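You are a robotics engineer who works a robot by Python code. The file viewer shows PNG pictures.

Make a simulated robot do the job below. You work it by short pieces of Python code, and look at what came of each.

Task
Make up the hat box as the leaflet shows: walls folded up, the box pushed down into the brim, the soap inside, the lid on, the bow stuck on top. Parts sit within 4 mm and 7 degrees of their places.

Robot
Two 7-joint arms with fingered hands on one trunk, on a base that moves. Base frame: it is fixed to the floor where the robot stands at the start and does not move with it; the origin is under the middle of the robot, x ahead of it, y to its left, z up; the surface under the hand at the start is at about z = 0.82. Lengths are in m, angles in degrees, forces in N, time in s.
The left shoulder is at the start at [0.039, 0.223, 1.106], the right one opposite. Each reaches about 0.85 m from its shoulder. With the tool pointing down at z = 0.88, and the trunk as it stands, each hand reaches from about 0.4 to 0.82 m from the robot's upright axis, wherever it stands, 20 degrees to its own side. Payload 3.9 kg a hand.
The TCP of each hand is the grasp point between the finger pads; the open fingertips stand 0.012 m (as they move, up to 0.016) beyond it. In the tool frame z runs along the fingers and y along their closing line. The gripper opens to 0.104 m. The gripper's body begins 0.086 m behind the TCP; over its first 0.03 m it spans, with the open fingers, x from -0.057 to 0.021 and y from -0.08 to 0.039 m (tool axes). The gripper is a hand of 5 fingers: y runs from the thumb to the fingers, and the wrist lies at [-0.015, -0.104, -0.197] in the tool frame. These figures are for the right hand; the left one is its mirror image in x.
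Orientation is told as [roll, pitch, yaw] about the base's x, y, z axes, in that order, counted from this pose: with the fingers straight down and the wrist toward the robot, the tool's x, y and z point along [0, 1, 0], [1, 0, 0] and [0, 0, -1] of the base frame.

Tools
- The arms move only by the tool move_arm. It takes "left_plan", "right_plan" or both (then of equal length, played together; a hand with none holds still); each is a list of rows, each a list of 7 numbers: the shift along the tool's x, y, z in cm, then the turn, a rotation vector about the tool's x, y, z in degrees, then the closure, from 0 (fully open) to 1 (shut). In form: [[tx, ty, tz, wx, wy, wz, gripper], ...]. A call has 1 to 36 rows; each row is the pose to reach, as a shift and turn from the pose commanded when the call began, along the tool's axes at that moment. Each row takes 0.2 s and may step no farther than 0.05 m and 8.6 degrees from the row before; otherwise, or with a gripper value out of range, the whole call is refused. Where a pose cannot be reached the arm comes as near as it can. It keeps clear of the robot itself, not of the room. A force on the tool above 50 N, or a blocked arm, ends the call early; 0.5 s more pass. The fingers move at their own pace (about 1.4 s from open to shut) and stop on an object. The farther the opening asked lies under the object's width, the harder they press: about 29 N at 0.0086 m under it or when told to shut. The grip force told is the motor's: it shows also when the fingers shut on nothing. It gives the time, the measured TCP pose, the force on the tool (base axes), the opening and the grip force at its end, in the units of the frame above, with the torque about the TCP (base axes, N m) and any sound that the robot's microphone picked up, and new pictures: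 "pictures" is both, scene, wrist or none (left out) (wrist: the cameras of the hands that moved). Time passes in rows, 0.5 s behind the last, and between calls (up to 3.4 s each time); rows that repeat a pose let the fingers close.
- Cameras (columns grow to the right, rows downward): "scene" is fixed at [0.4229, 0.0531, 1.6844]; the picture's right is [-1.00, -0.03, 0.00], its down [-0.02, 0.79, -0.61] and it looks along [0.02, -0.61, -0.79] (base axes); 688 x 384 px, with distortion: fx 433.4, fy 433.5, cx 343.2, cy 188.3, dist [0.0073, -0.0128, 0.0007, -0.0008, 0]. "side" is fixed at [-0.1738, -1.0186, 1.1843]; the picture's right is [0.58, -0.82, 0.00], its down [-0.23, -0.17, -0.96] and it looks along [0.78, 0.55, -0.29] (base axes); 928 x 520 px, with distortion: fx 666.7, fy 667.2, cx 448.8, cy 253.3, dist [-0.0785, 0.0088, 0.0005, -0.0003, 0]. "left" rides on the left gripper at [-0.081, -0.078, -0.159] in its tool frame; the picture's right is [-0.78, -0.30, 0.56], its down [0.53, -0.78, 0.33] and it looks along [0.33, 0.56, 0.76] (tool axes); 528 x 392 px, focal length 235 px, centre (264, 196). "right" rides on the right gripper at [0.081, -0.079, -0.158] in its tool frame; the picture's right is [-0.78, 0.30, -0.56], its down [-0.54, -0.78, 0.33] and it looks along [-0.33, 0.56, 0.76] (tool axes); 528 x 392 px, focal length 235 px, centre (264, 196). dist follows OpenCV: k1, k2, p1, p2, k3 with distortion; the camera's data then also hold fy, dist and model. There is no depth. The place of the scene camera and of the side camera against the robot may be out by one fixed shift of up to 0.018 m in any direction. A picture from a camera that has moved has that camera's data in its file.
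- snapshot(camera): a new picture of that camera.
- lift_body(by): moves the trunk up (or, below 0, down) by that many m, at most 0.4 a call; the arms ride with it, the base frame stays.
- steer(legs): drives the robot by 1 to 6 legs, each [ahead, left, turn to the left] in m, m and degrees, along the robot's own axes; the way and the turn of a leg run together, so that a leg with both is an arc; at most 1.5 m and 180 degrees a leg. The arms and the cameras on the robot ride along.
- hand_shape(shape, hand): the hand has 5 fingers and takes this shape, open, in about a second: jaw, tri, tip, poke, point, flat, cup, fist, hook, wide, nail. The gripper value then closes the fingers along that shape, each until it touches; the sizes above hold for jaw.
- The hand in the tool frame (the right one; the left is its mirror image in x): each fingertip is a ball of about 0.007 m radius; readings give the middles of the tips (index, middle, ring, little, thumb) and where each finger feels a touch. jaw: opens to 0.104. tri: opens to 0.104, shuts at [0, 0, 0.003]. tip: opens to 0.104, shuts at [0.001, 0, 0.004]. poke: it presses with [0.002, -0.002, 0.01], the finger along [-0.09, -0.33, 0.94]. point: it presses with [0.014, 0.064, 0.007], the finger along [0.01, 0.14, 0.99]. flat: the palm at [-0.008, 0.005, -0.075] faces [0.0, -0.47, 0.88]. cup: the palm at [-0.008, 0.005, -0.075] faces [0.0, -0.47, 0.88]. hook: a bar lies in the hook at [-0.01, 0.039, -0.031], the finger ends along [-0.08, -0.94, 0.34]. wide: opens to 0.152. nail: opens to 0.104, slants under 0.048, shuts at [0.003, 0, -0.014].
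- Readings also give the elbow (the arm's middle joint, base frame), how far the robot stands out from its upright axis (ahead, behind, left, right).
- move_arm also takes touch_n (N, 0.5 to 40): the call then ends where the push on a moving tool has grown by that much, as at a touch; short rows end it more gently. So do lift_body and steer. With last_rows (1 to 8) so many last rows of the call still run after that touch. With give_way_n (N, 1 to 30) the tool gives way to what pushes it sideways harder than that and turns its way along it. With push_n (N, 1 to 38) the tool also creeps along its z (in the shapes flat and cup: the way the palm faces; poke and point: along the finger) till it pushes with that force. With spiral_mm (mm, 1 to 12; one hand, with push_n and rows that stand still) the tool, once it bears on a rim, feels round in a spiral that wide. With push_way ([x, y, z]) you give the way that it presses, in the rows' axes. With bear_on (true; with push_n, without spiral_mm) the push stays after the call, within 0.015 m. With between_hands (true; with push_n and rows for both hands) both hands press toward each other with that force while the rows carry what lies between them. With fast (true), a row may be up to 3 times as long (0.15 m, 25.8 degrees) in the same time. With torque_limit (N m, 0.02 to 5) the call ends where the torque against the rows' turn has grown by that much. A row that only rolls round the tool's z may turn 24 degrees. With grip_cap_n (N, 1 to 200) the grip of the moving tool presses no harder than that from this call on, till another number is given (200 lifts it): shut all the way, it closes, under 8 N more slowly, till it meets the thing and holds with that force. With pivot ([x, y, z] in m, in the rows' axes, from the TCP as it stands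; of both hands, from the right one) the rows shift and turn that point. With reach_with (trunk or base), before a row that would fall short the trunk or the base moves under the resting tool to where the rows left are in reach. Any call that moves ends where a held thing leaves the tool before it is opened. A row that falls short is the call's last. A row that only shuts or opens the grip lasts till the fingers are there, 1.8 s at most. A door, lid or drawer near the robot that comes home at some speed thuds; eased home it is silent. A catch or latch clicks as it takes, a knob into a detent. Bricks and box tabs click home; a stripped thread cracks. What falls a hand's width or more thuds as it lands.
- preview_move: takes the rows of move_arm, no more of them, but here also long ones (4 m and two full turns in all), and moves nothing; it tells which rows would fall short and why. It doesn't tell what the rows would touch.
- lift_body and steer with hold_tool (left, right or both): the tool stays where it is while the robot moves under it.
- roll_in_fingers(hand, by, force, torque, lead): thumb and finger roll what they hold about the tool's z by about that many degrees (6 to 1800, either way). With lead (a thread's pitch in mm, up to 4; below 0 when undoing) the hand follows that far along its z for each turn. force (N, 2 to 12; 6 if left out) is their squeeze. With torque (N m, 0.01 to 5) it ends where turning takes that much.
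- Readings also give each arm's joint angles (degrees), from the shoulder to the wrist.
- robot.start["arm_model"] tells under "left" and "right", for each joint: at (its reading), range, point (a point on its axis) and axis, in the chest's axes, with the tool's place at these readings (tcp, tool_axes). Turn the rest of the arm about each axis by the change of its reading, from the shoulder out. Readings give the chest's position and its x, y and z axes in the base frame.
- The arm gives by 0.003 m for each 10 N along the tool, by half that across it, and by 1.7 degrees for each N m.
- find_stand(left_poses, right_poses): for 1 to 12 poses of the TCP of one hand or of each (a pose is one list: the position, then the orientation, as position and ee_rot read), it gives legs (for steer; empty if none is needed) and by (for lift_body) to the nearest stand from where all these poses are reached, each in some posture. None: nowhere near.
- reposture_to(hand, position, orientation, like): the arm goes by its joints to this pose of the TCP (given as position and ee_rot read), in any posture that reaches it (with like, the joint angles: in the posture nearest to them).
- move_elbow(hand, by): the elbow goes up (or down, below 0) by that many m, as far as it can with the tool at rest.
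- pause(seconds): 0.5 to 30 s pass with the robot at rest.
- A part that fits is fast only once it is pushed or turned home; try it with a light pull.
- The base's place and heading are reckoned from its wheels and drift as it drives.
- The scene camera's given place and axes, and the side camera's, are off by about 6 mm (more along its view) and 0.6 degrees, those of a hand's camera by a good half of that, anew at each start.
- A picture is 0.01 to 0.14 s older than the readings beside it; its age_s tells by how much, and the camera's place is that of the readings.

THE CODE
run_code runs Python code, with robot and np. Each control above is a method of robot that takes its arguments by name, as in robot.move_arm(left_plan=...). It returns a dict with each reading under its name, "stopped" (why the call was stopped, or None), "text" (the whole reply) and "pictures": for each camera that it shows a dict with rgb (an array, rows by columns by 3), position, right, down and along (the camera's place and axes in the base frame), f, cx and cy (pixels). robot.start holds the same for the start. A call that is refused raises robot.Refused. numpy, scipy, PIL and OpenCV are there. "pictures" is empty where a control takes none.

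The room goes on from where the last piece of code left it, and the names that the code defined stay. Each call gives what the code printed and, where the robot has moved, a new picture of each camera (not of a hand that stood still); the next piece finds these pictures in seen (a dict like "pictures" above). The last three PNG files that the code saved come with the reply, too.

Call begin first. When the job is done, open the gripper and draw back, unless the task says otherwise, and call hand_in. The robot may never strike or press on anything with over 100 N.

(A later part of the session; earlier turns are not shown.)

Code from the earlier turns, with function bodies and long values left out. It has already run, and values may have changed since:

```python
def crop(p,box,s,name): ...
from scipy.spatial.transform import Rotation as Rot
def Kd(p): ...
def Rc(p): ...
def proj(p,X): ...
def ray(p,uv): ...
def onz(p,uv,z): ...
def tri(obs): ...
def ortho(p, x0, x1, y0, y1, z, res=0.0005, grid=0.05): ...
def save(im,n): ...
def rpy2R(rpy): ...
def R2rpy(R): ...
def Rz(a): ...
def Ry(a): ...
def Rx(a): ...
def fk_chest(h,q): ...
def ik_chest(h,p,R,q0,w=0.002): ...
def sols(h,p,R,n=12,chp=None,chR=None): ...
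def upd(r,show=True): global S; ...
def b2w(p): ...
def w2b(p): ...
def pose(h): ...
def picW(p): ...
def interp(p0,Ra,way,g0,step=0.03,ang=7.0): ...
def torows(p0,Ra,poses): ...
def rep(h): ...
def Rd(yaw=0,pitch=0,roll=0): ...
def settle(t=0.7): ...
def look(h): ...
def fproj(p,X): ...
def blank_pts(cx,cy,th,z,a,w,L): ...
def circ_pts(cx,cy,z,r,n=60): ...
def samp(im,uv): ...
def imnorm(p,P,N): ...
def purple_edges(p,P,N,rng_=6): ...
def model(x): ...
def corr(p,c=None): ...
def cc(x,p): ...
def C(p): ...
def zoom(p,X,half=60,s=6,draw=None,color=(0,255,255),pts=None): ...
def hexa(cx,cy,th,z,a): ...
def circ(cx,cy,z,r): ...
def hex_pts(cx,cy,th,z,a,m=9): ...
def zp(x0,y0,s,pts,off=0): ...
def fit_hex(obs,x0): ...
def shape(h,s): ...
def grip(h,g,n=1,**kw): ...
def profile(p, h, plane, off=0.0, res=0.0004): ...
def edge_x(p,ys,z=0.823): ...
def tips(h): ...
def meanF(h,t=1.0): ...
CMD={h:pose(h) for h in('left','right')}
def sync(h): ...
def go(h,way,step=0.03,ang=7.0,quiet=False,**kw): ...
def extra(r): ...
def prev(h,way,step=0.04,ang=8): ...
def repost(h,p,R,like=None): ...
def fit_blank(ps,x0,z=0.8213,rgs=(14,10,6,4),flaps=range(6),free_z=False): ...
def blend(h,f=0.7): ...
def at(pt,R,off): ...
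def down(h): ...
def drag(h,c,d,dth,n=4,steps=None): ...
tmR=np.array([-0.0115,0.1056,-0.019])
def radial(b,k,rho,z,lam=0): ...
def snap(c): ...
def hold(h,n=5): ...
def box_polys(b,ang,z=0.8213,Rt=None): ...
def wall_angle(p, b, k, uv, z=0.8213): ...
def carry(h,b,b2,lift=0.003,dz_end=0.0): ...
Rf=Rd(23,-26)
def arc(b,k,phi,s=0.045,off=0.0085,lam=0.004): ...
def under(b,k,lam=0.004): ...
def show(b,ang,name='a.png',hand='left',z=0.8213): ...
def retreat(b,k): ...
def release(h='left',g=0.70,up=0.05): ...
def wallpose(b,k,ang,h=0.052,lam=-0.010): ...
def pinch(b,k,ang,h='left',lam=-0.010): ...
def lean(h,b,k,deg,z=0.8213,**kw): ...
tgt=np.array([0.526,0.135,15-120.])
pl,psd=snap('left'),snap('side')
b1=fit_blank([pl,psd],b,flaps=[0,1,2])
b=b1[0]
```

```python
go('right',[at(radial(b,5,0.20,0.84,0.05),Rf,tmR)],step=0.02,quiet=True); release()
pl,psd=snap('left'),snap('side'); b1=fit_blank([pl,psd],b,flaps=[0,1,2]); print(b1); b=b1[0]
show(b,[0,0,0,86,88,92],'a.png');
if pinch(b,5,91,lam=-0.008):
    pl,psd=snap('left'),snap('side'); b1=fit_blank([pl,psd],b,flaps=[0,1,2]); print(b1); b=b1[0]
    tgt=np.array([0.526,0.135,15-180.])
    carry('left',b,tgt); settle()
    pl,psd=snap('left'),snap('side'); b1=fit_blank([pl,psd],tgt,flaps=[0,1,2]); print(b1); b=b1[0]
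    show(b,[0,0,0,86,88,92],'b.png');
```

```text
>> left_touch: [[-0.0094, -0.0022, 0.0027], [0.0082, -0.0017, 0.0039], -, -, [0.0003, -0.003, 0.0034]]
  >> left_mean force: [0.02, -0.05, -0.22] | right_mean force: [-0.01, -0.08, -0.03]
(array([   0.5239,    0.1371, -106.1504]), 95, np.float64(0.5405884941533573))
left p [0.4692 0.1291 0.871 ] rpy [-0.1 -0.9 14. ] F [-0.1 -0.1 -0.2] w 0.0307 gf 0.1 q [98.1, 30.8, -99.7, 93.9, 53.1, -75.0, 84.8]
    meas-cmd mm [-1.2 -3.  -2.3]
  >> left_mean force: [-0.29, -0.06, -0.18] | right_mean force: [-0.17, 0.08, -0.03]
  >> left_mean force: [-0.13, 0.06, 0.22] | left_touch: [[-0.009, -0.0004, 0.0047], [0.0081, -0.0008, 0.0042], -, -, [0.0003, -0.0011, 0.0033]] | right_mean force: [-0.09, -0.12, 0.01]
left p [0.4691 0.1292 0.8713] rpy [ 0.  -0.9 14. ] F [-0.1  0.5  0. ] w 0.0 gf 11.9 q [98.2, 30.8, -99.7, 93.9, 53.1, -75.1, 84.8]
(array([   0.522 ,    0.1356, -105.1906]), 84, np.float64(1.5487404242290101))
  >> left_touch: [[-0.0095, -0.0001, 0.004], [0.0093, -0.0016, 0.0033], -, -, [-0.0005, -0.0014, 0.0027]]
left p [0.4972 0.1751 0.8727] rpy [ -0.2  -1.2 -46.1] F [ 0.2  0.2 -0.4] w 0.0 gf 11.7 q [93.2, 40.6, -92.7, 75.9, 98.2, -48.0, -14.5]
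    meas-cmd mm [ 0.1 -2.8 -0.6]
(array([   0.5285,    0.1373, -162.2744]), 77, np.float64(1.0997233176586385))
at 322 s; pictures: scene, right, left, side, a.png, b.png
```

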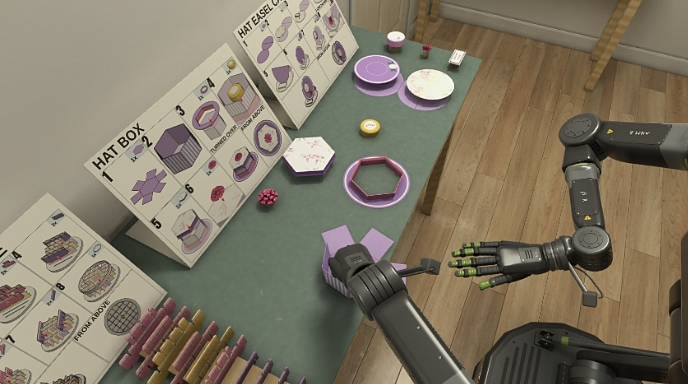

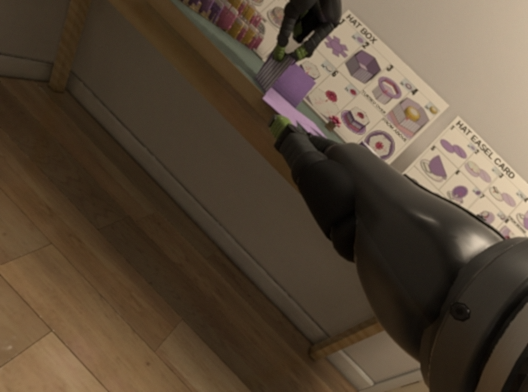

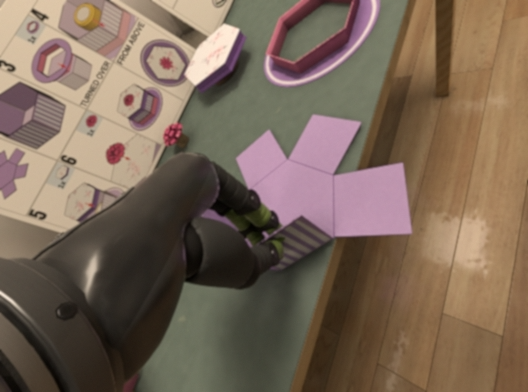

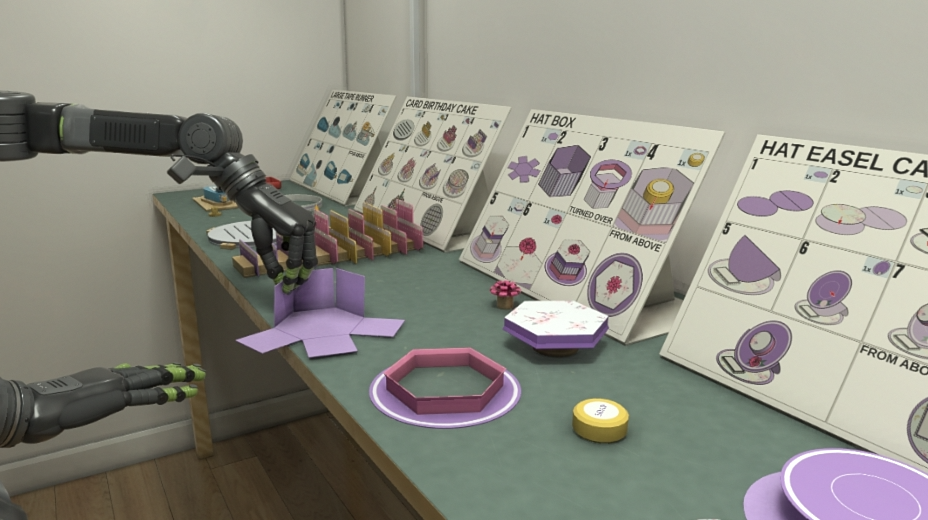

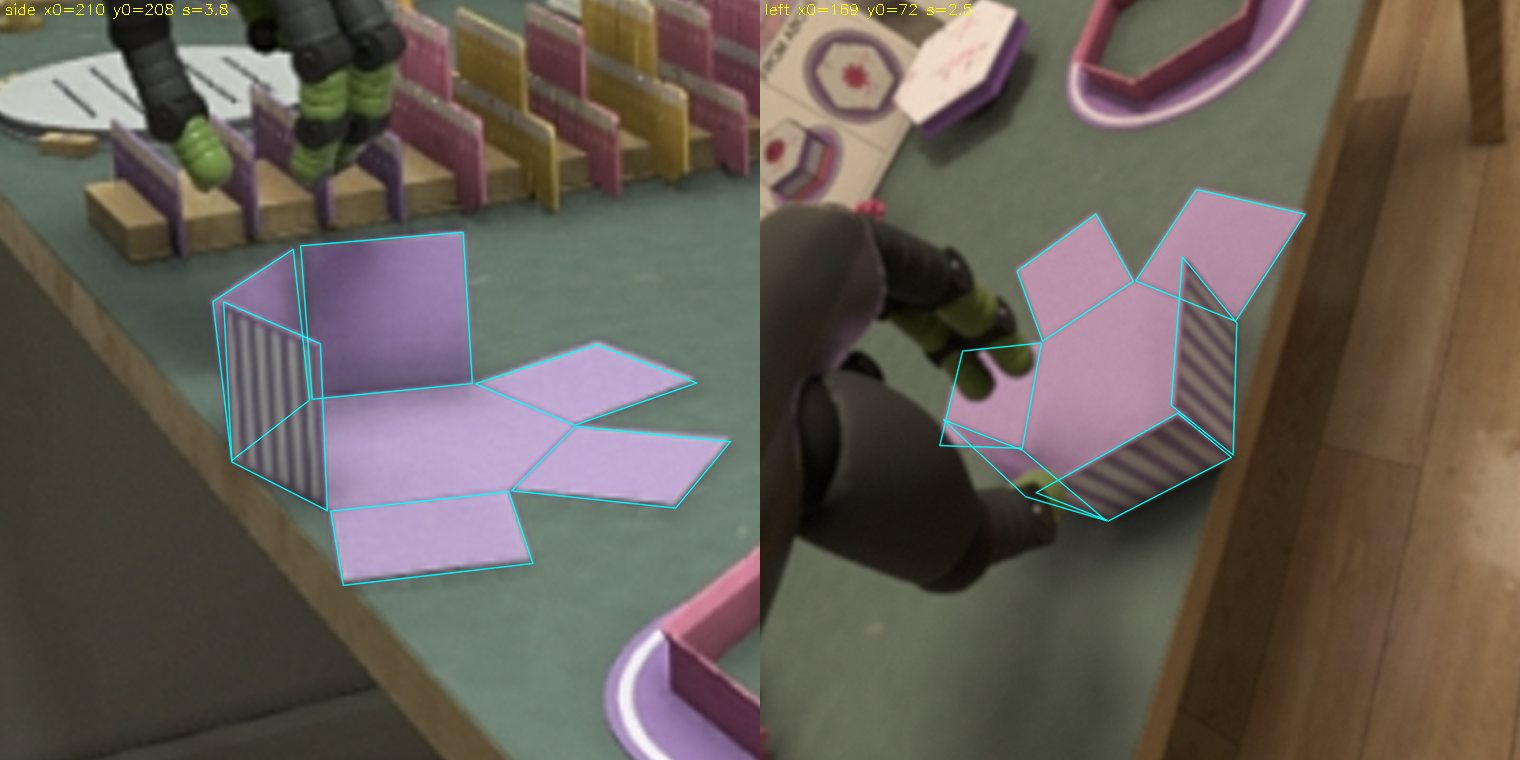

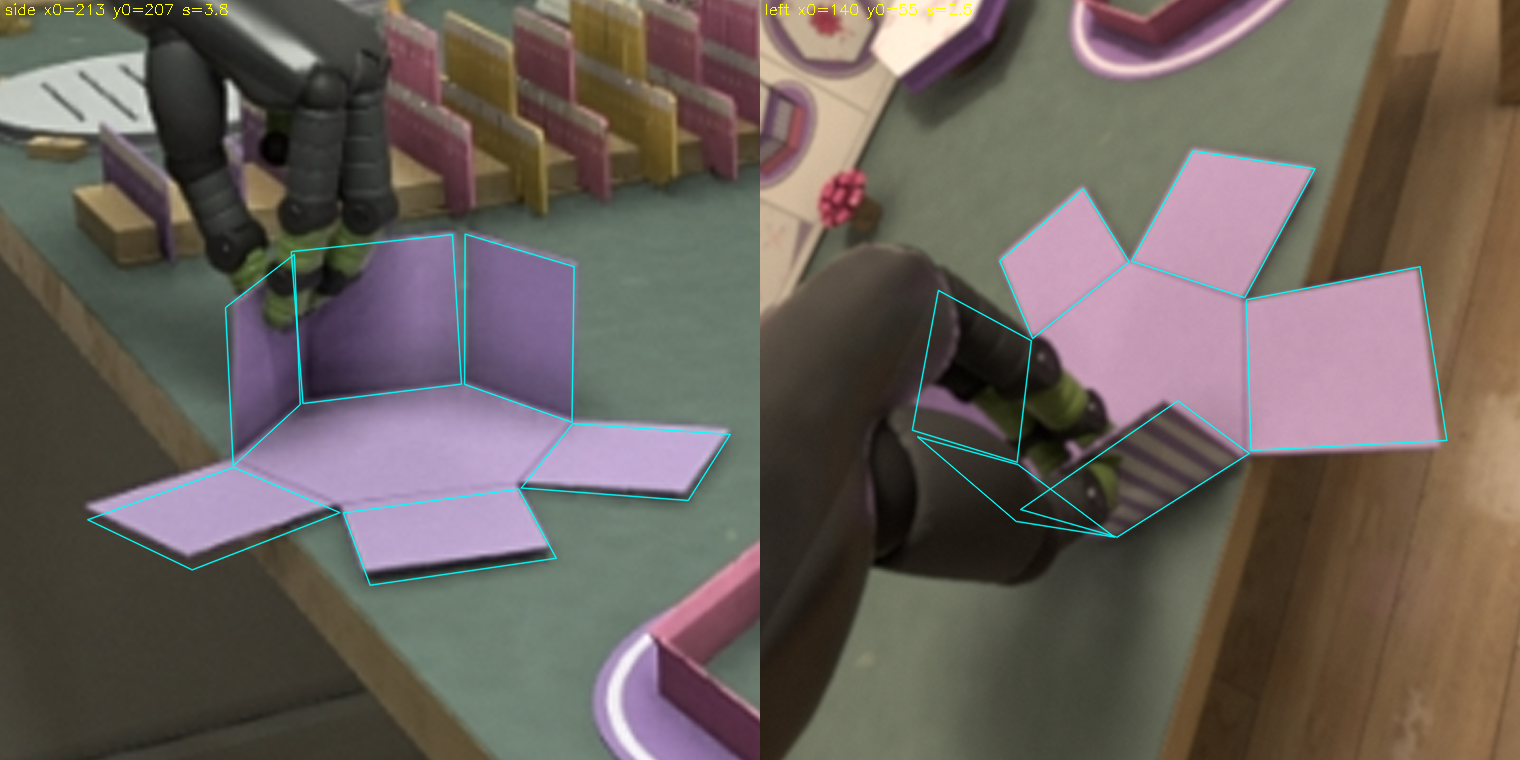

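```python
lean('left',b,5,7,quiet=True)
p,R=CMD['left']; go('left',[(p+[0,0,-0.0015],None,None,2)],quiet=True)
under(b,0)
go('right',[at(arc(b,0,ph),Rf,tmR) for ph in list(range(0,91,6))+[96,102,108,113]],step=0.005,touch_n=3); settle()
pl,psd=snap('left'),snap('side'); b1=fit_blank([pl,psd],b,flaps=[1,2]); print(b1); b=b1[0]
go('right',[at(arc(b,0,116),Rf,tmR)],step=0.002,touch_n=3); settle(1)
show(b,[116,0,0,86,88,87],'a.png');
go('right',[at(radial(b,0,0.10,0.868,0.004),Rf,tmR)],step=0.006,quiet=True); settle(1)
pl,psd=snap('left'),snap('side'); b1=fit_blank([pl,psd],b,flaps=[1,2]); print(b1); b=b1[0]
show(b,[85,0,0,86,88,87],'b.png');
```

```text
>> left_touch: [[-0.01, 0.0001, 0.0039], [0.0085, -0.0008, 0.0035], -, -, [0.0002, -0.0015, 0.0029]]
  >> left_touch: [[-0.0077, -0.0012, 0.0043], [0.0094, -0.0006, 0.0032], -, -, [0.0002, -0.0021, 0.0028]]
  >> left_touch: [[-0.0088, -0.0018, 0.004], [0.0105, -0.001, 0.0029], -, -, [0.0003, -0.0022, 0.0031]]
  >> left_touch: [[-0.0079, -0.0006, 0.0039], [0.0089, -0.0016, 0.0034], -, -, [0.0011, -0.0018, 0.003]]
right p [0.3489 0.0806 0.7389] rpy [ -0.  -26.   22.9] F [-0.1  0.5 -0.6] w 0.0001 gf 0.0 q [59.8, 18.0, -95.3, 103.9, -10.7, -66.5, 85.3]
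    meas-cmd mm [-1.4  0.8  0.3]
  >> left_touch: [[-0.0075, -0.0017, 0.0042], [0.0091, -0.0011, 0.0031], -, -, [0.0016, -0.0014, 0.0028]]
right p [0.4032 0.0952 0.8028] rpy [ -0.  -26.   22.9] F [-0.6  0.5  0.7] w 0.0001 gf 0.1 q [67.9, 15.2, -89.8, 99.8, 1.2, -64.3, 78.9]
    meas-cmd mm [-0.1 -1.6  0.1]
(array([   0.5307,    0.1422, -163.4117]), 56, np.float64(0.7711266987000814))
  >> left_touch: [[-0.0081, -0.0005, 0.0042], [0.0087, -0.0013, 0.0026], -, -, [0.0003, -0.002, 0.0026]]
right p [0.4054 0.1037 0.8021] rpy [ -0.  -26.   22.9] F [ 0.5 -0.1 -0.4] w 0.0001 gf 0.1 q [69.0, 14.0, -90.7, 98.4, 1.7, -64.2, 79.8]
    meas-cmd mm [-2.1  0.5 -0. ]
  >> left_touch: [[-0.0083, -0.0017, 0.0032], [0.0085, -0.0004, 0.0031], -, -, [0.0011, -0.002, 0.0028]]
(array([   0.5283,    0.1397, -161.9726]), 70, np.float64(0.857901799310731))
at 340 s; pictures: scene, right, left, side, a.png, b.png
```

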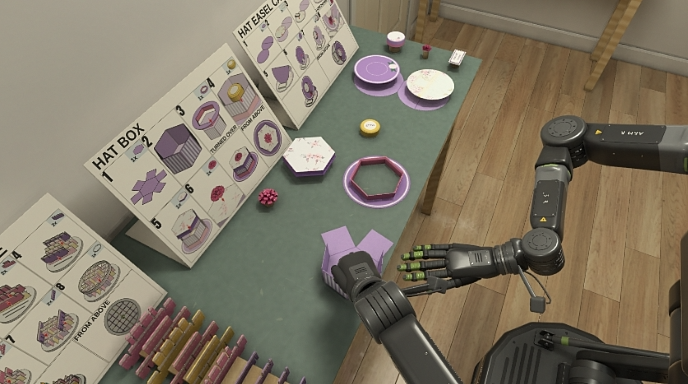

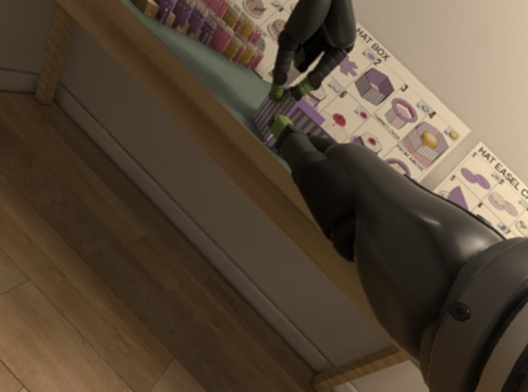

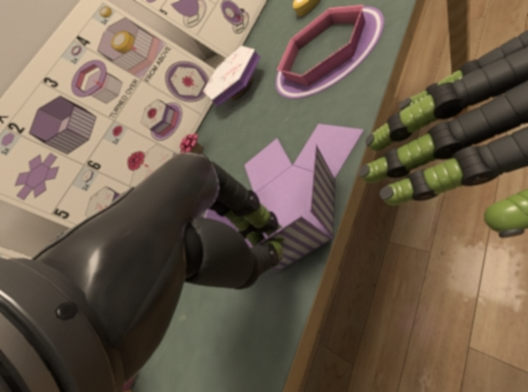

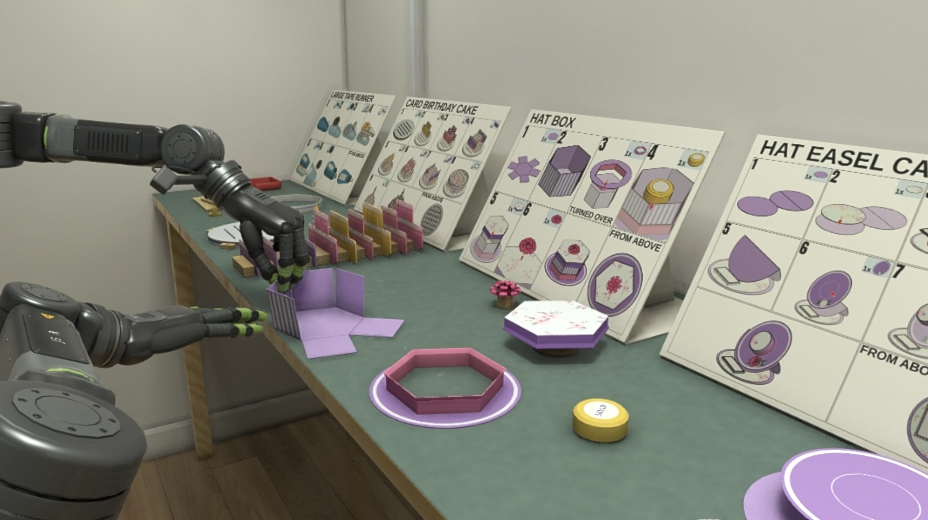

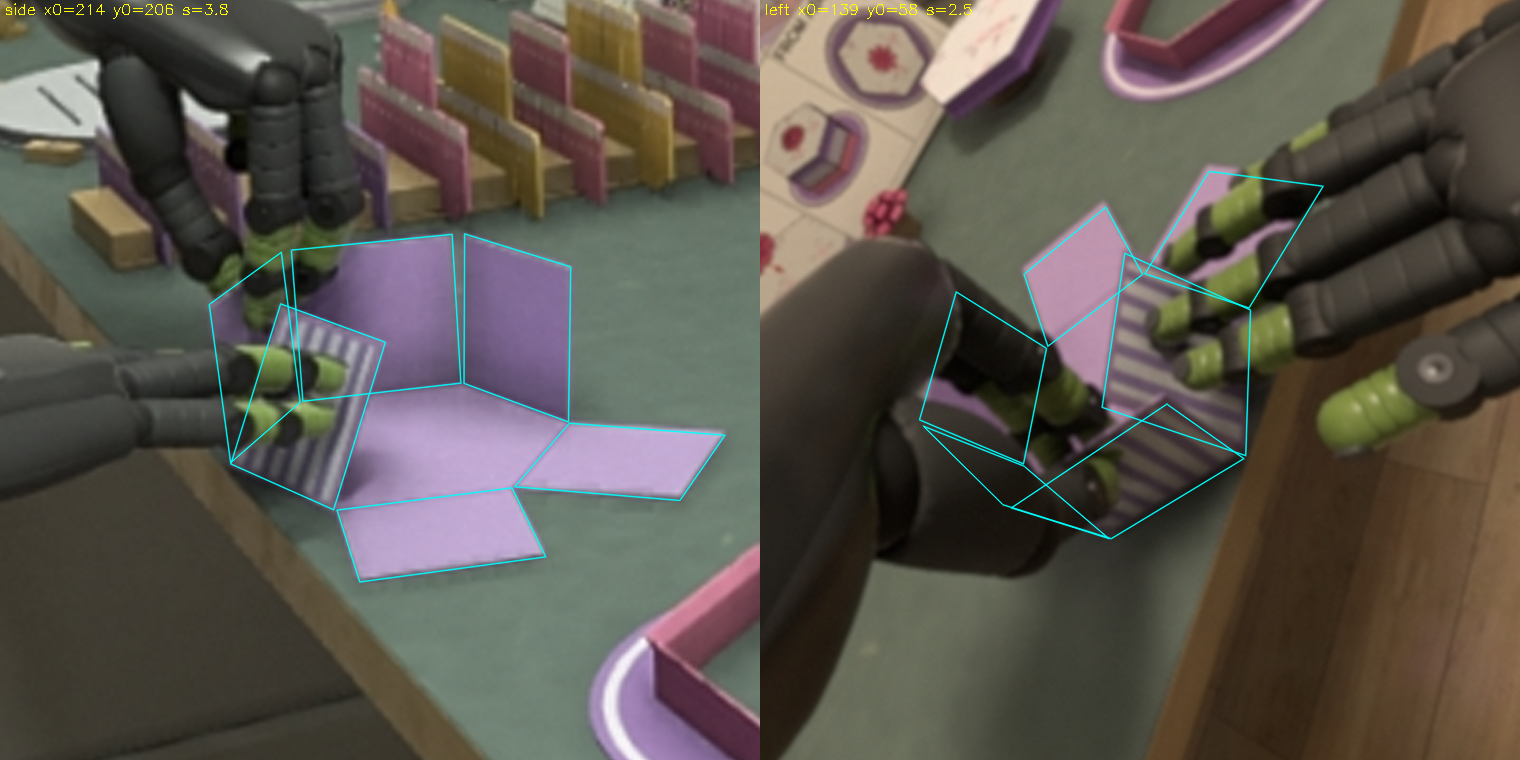

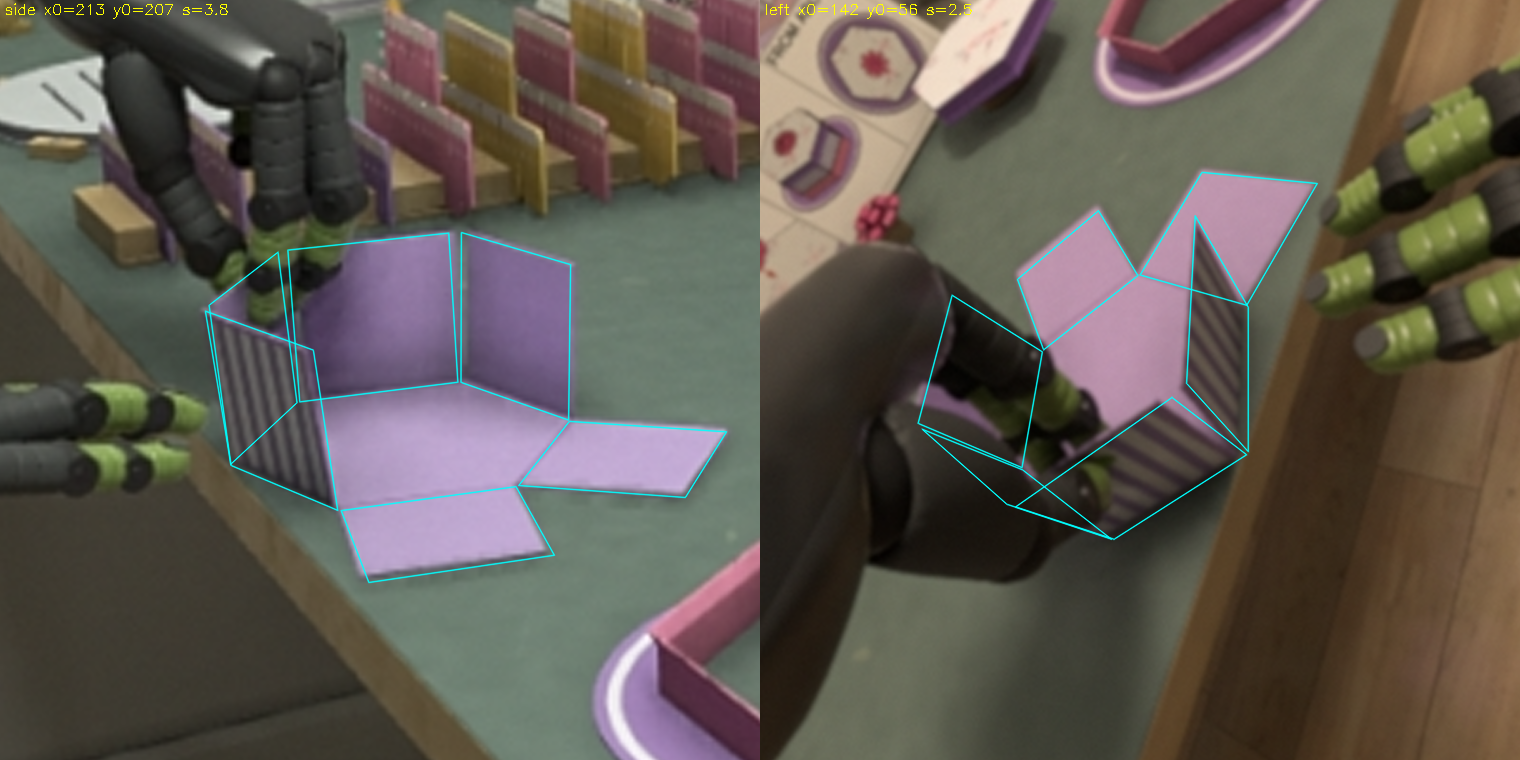

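```python
go('right',[at(radial(b,0,0.20,0.84,0.05),Rf,tmR)],step=0.02,quiet=True); release()
pl,psd=snap('left'),snap('side'); b1=fit_blank([pl,psd],b,flaps=[1,2]); print(b1); b=b1[0]
show(b,[85,0,0,86,88,92],'a.png');
if pinch(b,0,86,lam=-0.008):
    tgt=np.array([0.526,0.135,15-240.])
    carry('left',b,tgt,dz_end=-0.001); settle()
    pl,psd=snap('left'),snap('side'); b1=fit_blank([pl,psd],tgt,flaps=[1,2]); print(b1); b=b1[0]
    show(b,[87,0,0,86,88,92],'b.png');
```

```text
>> left_touch: [[-0.008, -0.0013, 0.0035], [0.0094, -0.0012, 0.0029], -, -, [0.0006, -0.0015, 0.0032]]
  >> left_mean force: [-0.09, 0.04, 0.78] | right_mean force: [0.01, -0.1, 0.15]
(array([   0.5292,    0.1403, -163.533 ]), 72, np.float64(0.4077047487804743))
left p [0.4714 0.1301 0.8745] rpy [ 0.  -6.  16.5] F [0.3 0.4 0.1] w 0.0308 gf 0.1 q [97.7, 30.5, -100.2, 96.8, 46.5, -78.1, 91.0]
    meas-cmd mm [-0.2 -1.5  1.3]
  >> left_mean force: [0.11, -0.16, -0.09] | right_mean force: [0.05, 0.21, 0.18]
  >> left_mean force: [0.09, -0.06, -0.03] | left_touch: [[-0.0092, -0.0005, 0.0032], [0.0077, -0.0011, 0.0028], -, -, [0.0, -0.0024, 0.0025]] | right_mean force: [0.05, -0.05, 0.05]
left p [0.4714 0.1297 0.8744] rpy [ 0.1 -6.2 16.5] F [ 1.6 -0.3  0.4] w 0.0 gf 12.2 q [97.7, 30.4, -100.2, 96.7, 46.5, -78.2, 91.0]
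  >> left_touch: [[-0.0085, -0.0019, 0.0037], [0.0088, -0.0008, 0.0031], -, -, [0.0001, -0.0015, 0.0036]]
left p [0.4903 0.1803 0.8733] rpy [ -0.1  -5.9 -45. ] F [-0.1  0.3  1.2] w 0.0 gf 12.1 q [96.0, 44.8, -98.0, 81.7, 99.9, -39.8, -12.7]
    meas-cmd mm [-0.5 -1.2  1.1]
(array([   0.5262,    0.1362, -223.4021]), 41, np.float64(0.796273978847707))
at 359 s; pictures: scene, right, side, a.png, b.png
```

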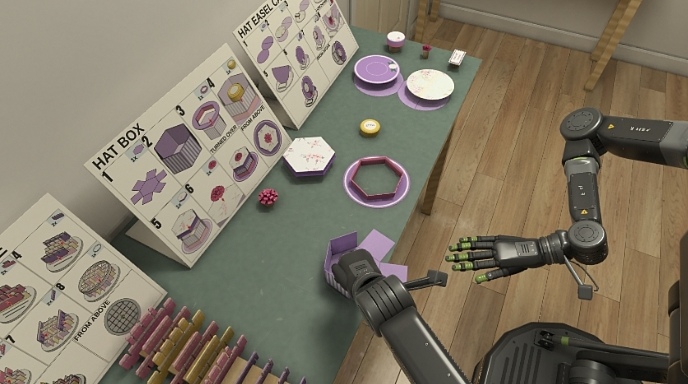

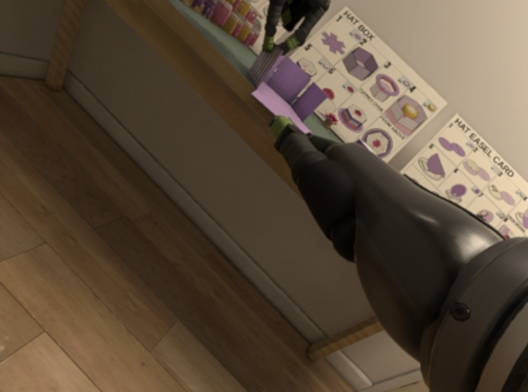

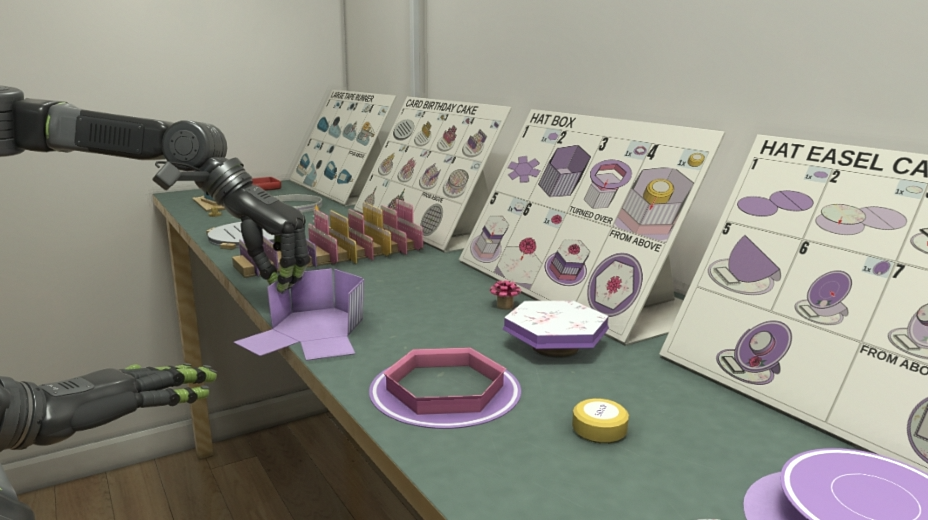

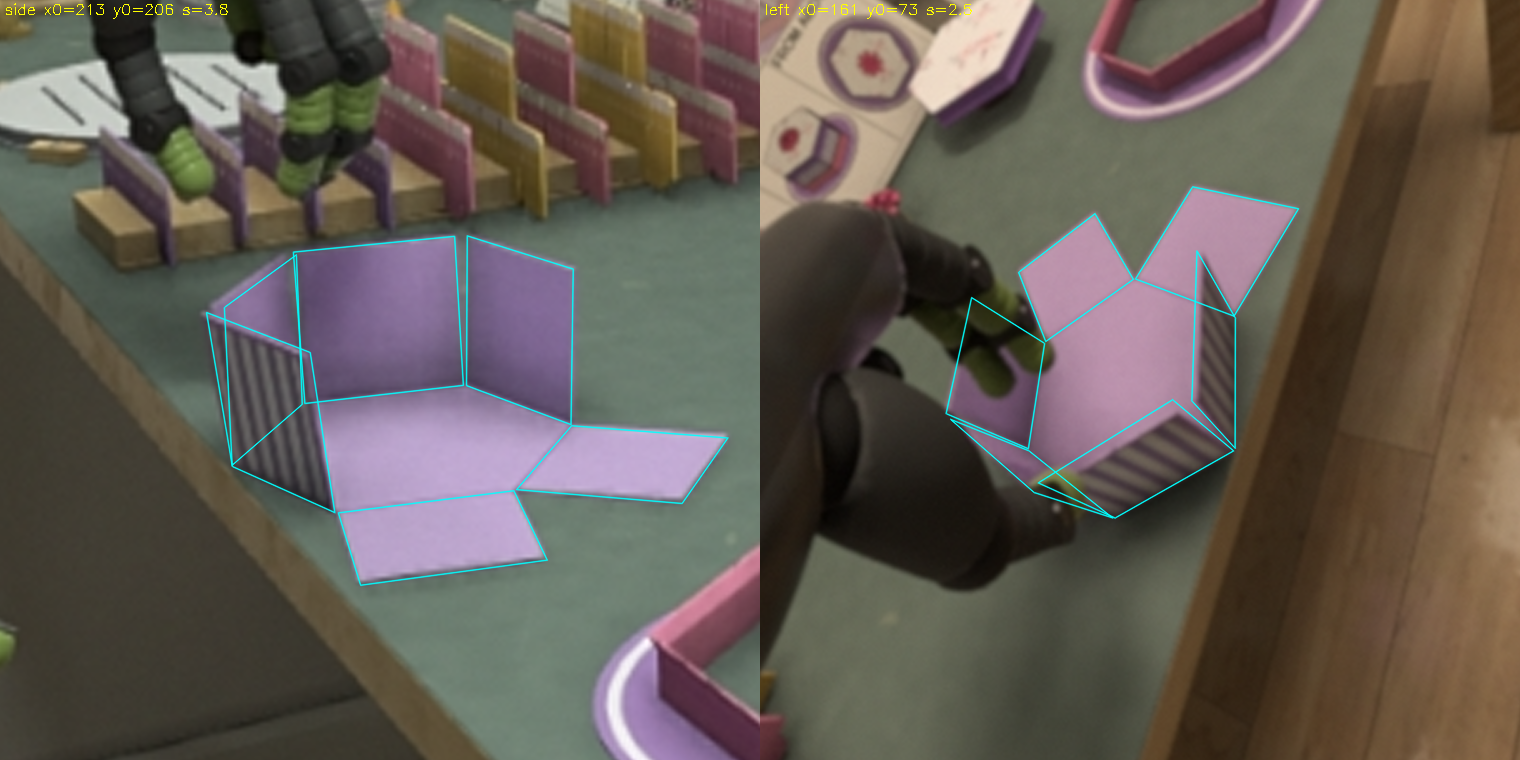

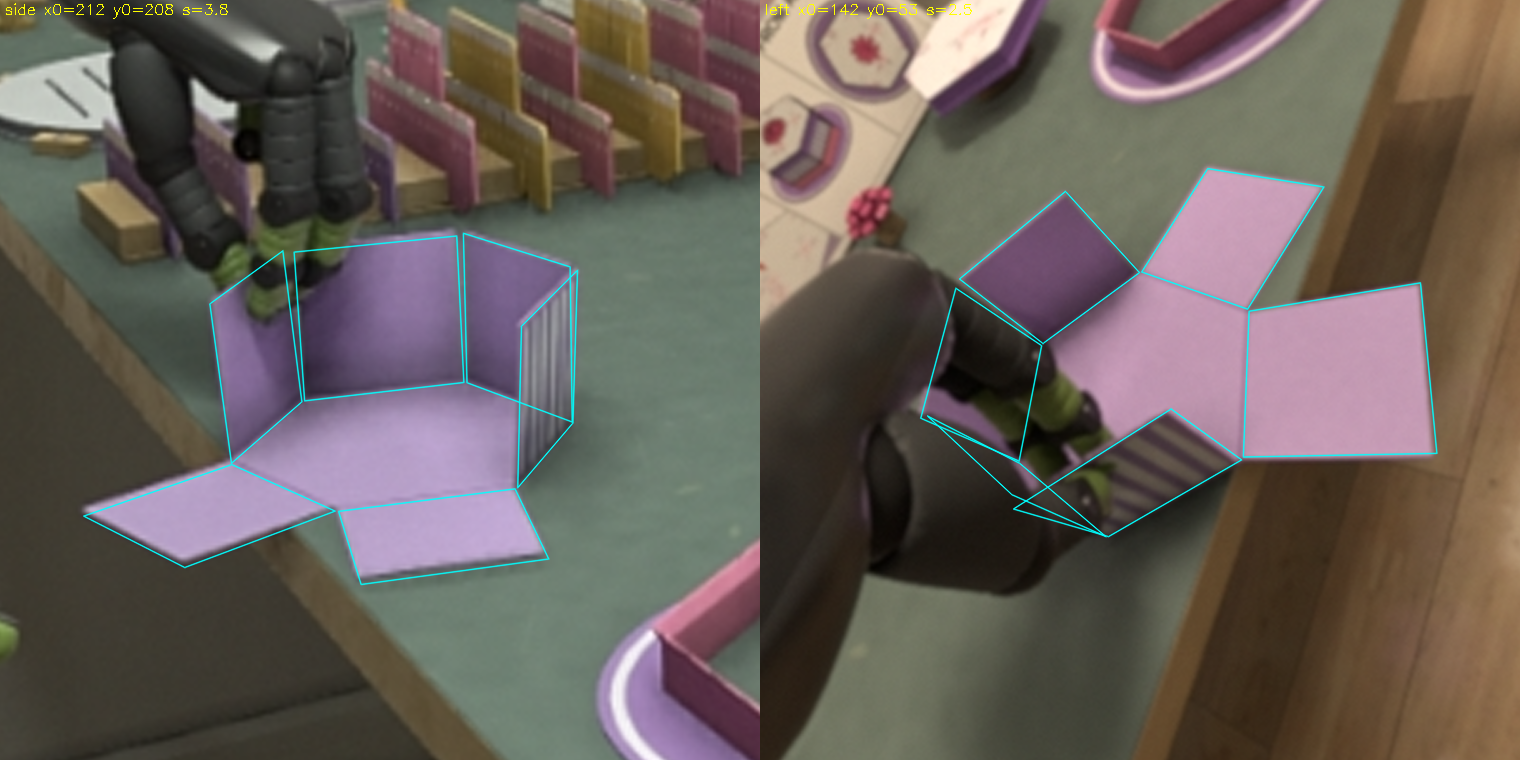

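```python
under(b,1)
go('right',[at(arc(b,1,ph),Rf,tmR) for ph in list(range(0,91,6))+[96,102,108,113]],step=0.005,touch_n=3); settle()
pl,psd=snap('left'),snap('side'); b1=fit_blank([pl,psd],b,flaps=[2],rgs=(6,4)); print(b1); 
if np.linalg.norm(b1[0][:2]-b[:2])<0.006: b=b1[0]
go('right',[at(arc(b,1,117),Rf,tmR)],step=0.002,touch_n=3); settle(1)
show(b,[87,117,0,86,88,87],'a.png');
go('right',[at(radial(b,1,0.10,0.868,0.004),Rf,tmR)],step=0.006,quiet=True); settle(1)
pl,psd=snap('left'),snap('side'); b1=fit_blank([pl,psd],b,flaps=[2],rgs=(6,4)); print(b1); b=b1[0]
show(b,[87,85,0,86,88,87],'b.png');
```

```text
>> left_touch: [[-0.0086, -0.0016, 0.0029], [0.0089, -0.0005, 0.003], -, -, [0.0005, -0.0012, 0.0029]]
  >> left_touch: [[-0.0092, -0.0014, 0.0024], [0.0094, -0.0009, 0.0032], -, -, [0.001, -0.0022, 0.0025]]
right p [0.3472 0.0796 0.7359] rpy [ -0.  -26.   22.9] F [-0.5  0.1 -0.5] w 0.0001 gf 0.0 q [59.5, 18.0, -95.7, 103.9, -11.4, -66.5, 85.8]
    meas-cmd mm [-0.1 -0.9 -2.7]
  >> left_touch: [[-0.0098, -0.0006, 0.003], [0.0078, -0.001, 0.0033], -, -, [0.0004, -0.0013, 0.0025]]
right p [0.4019 0.0952 0.8011] rpy [ -0.  -26.   22.9] F [-0.3  0.1  0. ] w 0.0001 gf 0.1 q [68.7, 15.3, -91.1, 100.1, 1.2, -64.5, 80.2]
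    meas-cmd mm [ 1.2 -1.3 -1.6]
(array([   0.5284,    0.1396, -223.4715]), 28, np.float64(0.5300769305608309))
  >> left_touch: [[-0.009, -0.0012, 0.0027], [0.0079, -0.0012, 0.003], -, -, [0.0001, -0.0023, 0.0029]]
right p [0.4046 0.102  0.7997] rpy [ -0.  -26.   22.9] F [-0.4 -0.3  1.1] w 0.0001 gf 0.0 q [68.7, 14.3, -90.9, 98.7, 1.3, -64.1, 80.0]
    meas-cmd mm [-1.2  1.2 -2.2]
  >> left_touch: [[-0.0098, -0.0013, 0.0034], [0.0081, -0.0008, 0.0029], -, -, [0.0001, -0.0023, 0.0025]]
(array([   0.5274,    0.1387, -223.1785]), 38, np.float64(0.5436142511094626))
at 376 s; pictures: scene, right, side, a.png, b.png
```

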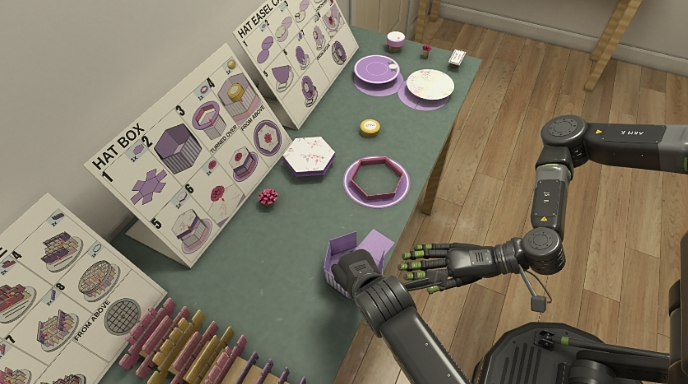

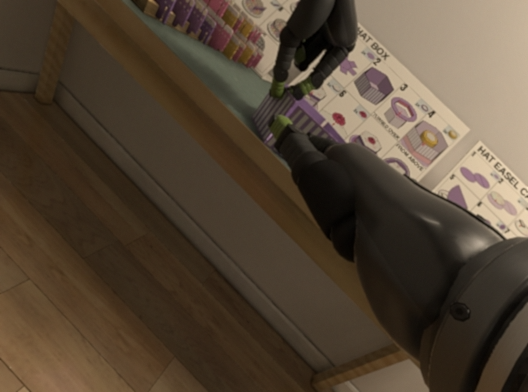

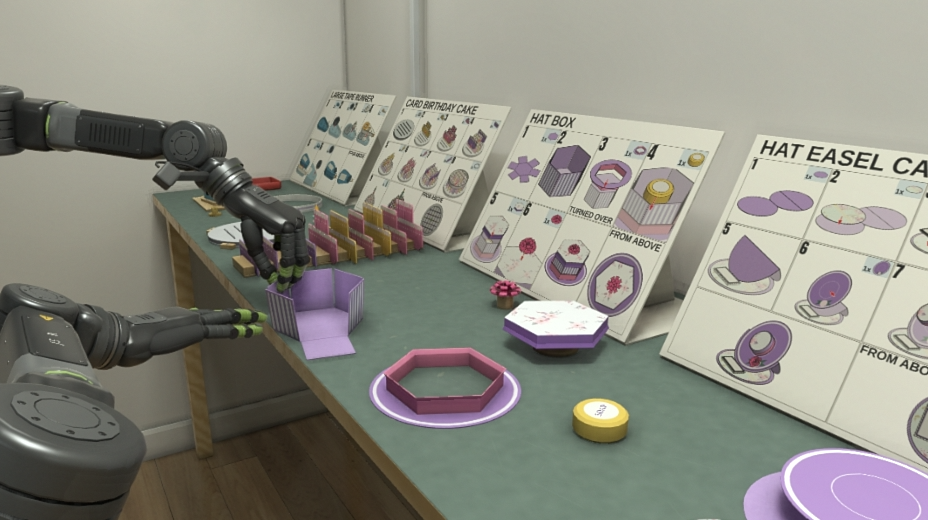

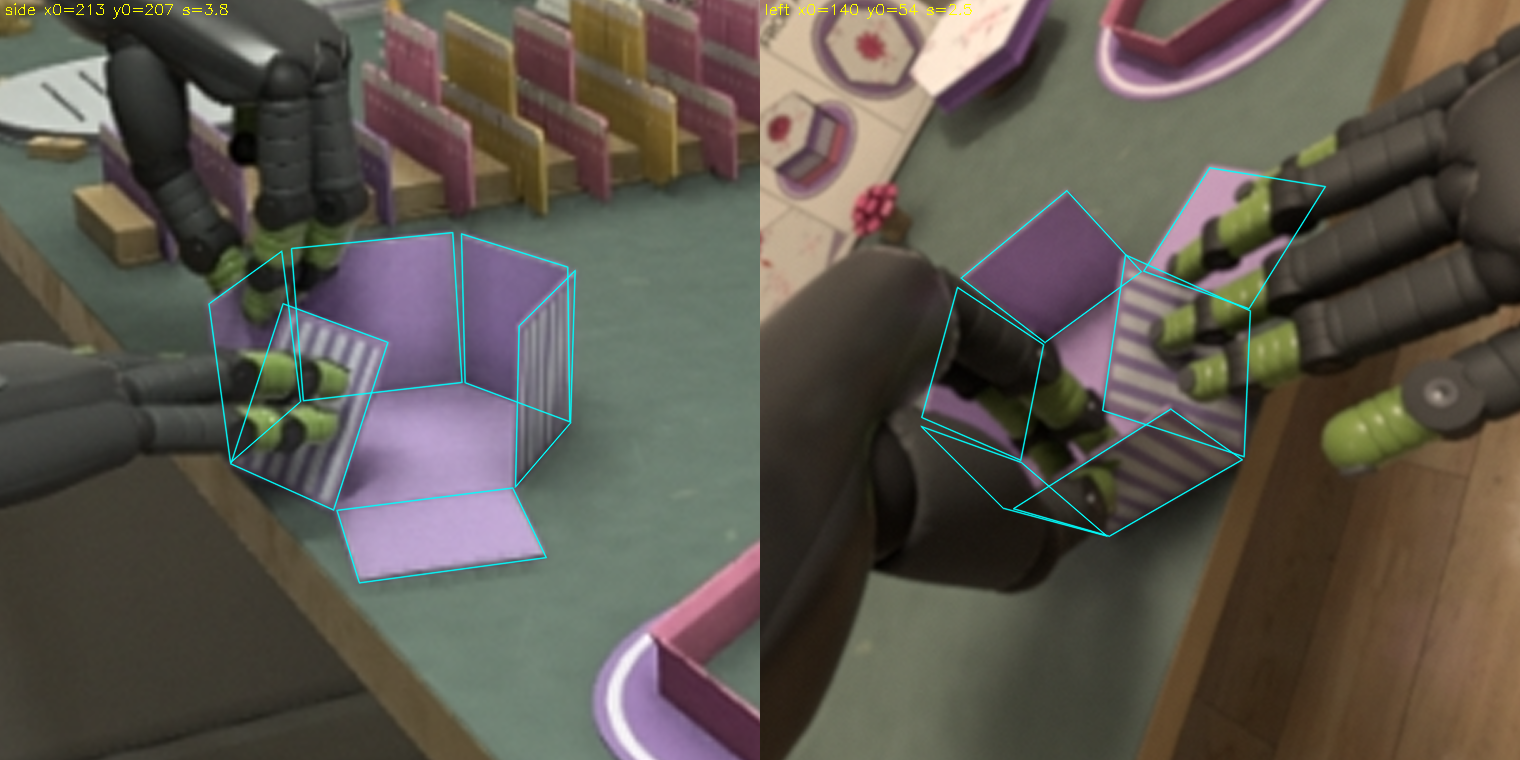

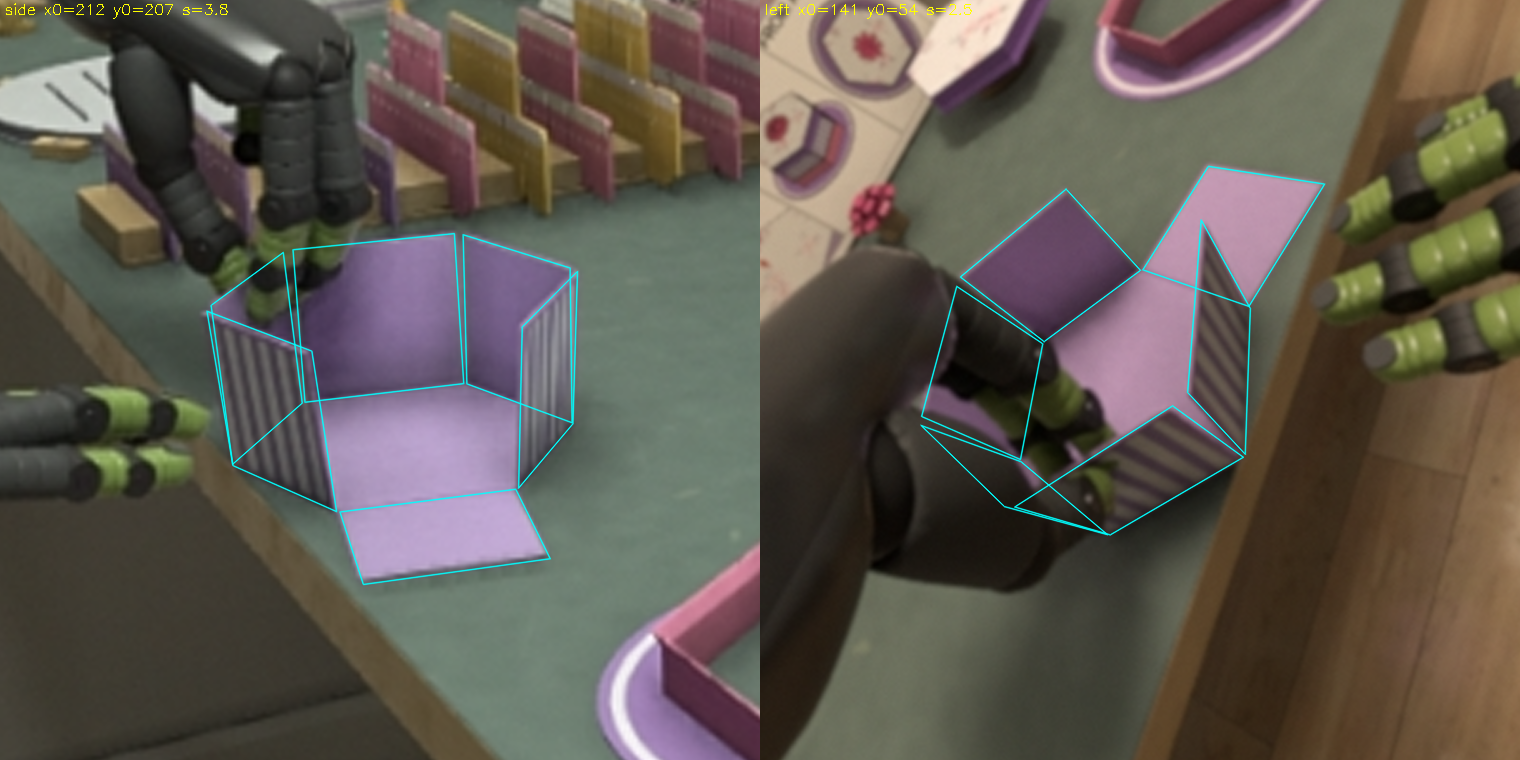

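```python
go('right',[at(radial(b,1,0.20,0.84,0.05),Rf,tmR)],step=0.02,quiet=True); release()
pl,psd=snap('left'),snap('side'); b1=fit_blank([pl,psd],b,flaps=[2],rgs=(8,6,4)); print(b1); b=b1[0]
show(b,[85,85,0,86,88,86],'a.png');
if pinch(b,1,86,lam=-0.008):
    tgt=np.array([0.525,0.135,19-300.])
    carry('left',b,tgt,dz_end=-0.0005); settle()
    pl,psd=snap('left'),snap('side'); b1=fit_blank([pl,psd],tgt,flaps=[2],rgs=(10,6,4)); print(b1); b=b1[0]
    show(b,[85,87,0,86,88,86],'b.png');
```

```text
>> left_touch: [[-0.0095, -0.0009, 0.0033], [0.009, -0.0009, 0.0027], -, -, [0.0007, -0.0014, 0.0033]]
  >> left_mean force: [-0.23, 0.13, 0.5] | right_mean force: [-0.08, 0.13, 0.09]
(array([   0.5266,    0.1374, -223.2085]), 37, np.float64(0.7426368764937111))
left p [0.4705 0.1259 0.8751] rpy [ 0.1 -6.2 16.7] F [-0.3  1.7 -0.1] w 0.0321 gf 0.1 q [103.1, 28.6, -108.0, 96.6, 50.1, -74.3, 95.4]
    meas-cmd mm [ 1.5 -2.4  1.9]
  >> left_mean force: [-0.02, 0.17, -0.12] | right_mean force: [-0.14, -0.02, 0.31]
  >> left_mean force: [0.08, 0.05, 0.05] | left_touch: [[-0.0082, 0.0011, 0.0029], [0.0069, -0.0002, 0.0035], -, -, [-0.0004, -0.001, 0.0023]] | right_mean force: [-0.16, -0.14, -0.15]
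left p [0.4704 0.126  0.8752] rpy [ 0.1 -6.2 16.7] F [ 0.5 -0.5  0.5] w 0.0 gf 12.0 q [103.1, 28.7, -108.0, 96.6, 50.1, -74.3, 95.4]
  >> left_touch: [[-0.0087, 0.0006, 0.0028], [0.0082, -0.0012, 0.002], -, -, [-0.0005, -0.001, 0.0036]]
left p [0.4883 0.1787 0.8735] rpy [ -0.2  -6.  -40.7] F [0.7 1.3 0.1] w 0.0 gf 12.2 q [101.4, 44.6, -106.9, 84.5, 97.9, -34.6, -3.6]
    meas-cmd mm [ 1.7 -0.2  0.8]
Traceback (most recent call last):
  File "code52", line 8, in <module>
    pl,psd=snap('left'),snap('side'); b1=fit_blank([pl,psd],tgt,flaps=[2],rgs=(10,6,4)); print(b1); b=b1[0]
                                         ~~~~~~~~~^^^^^^^^^^^^^^^^^^^^^^^^^^^^^^^^^^^^^
  File "code23", line 14, in fit_blank
    s=least_squares(res,x,loss='soft_l1',f_scale=0.5,x_scale=[.001,.001,1]); x=s.x
  File "code23", line 13, in res
    P,N=mdl(x); return np.concatenate([((fproj(q,P[i])-uv)*n).sum(1)+0.25 for q,i,uv,n in obs])
                       ~~~~~~~~~~~~~~^^^^^^^^^^^^^^^^^^^^^^^^^^^^^^^^^^^^^^^^^^^^^^^^^^^^^^^^^^
ValueError: need at least one array to concatenate
at 396 s; pictures: scene, right, left, side, a.png
```

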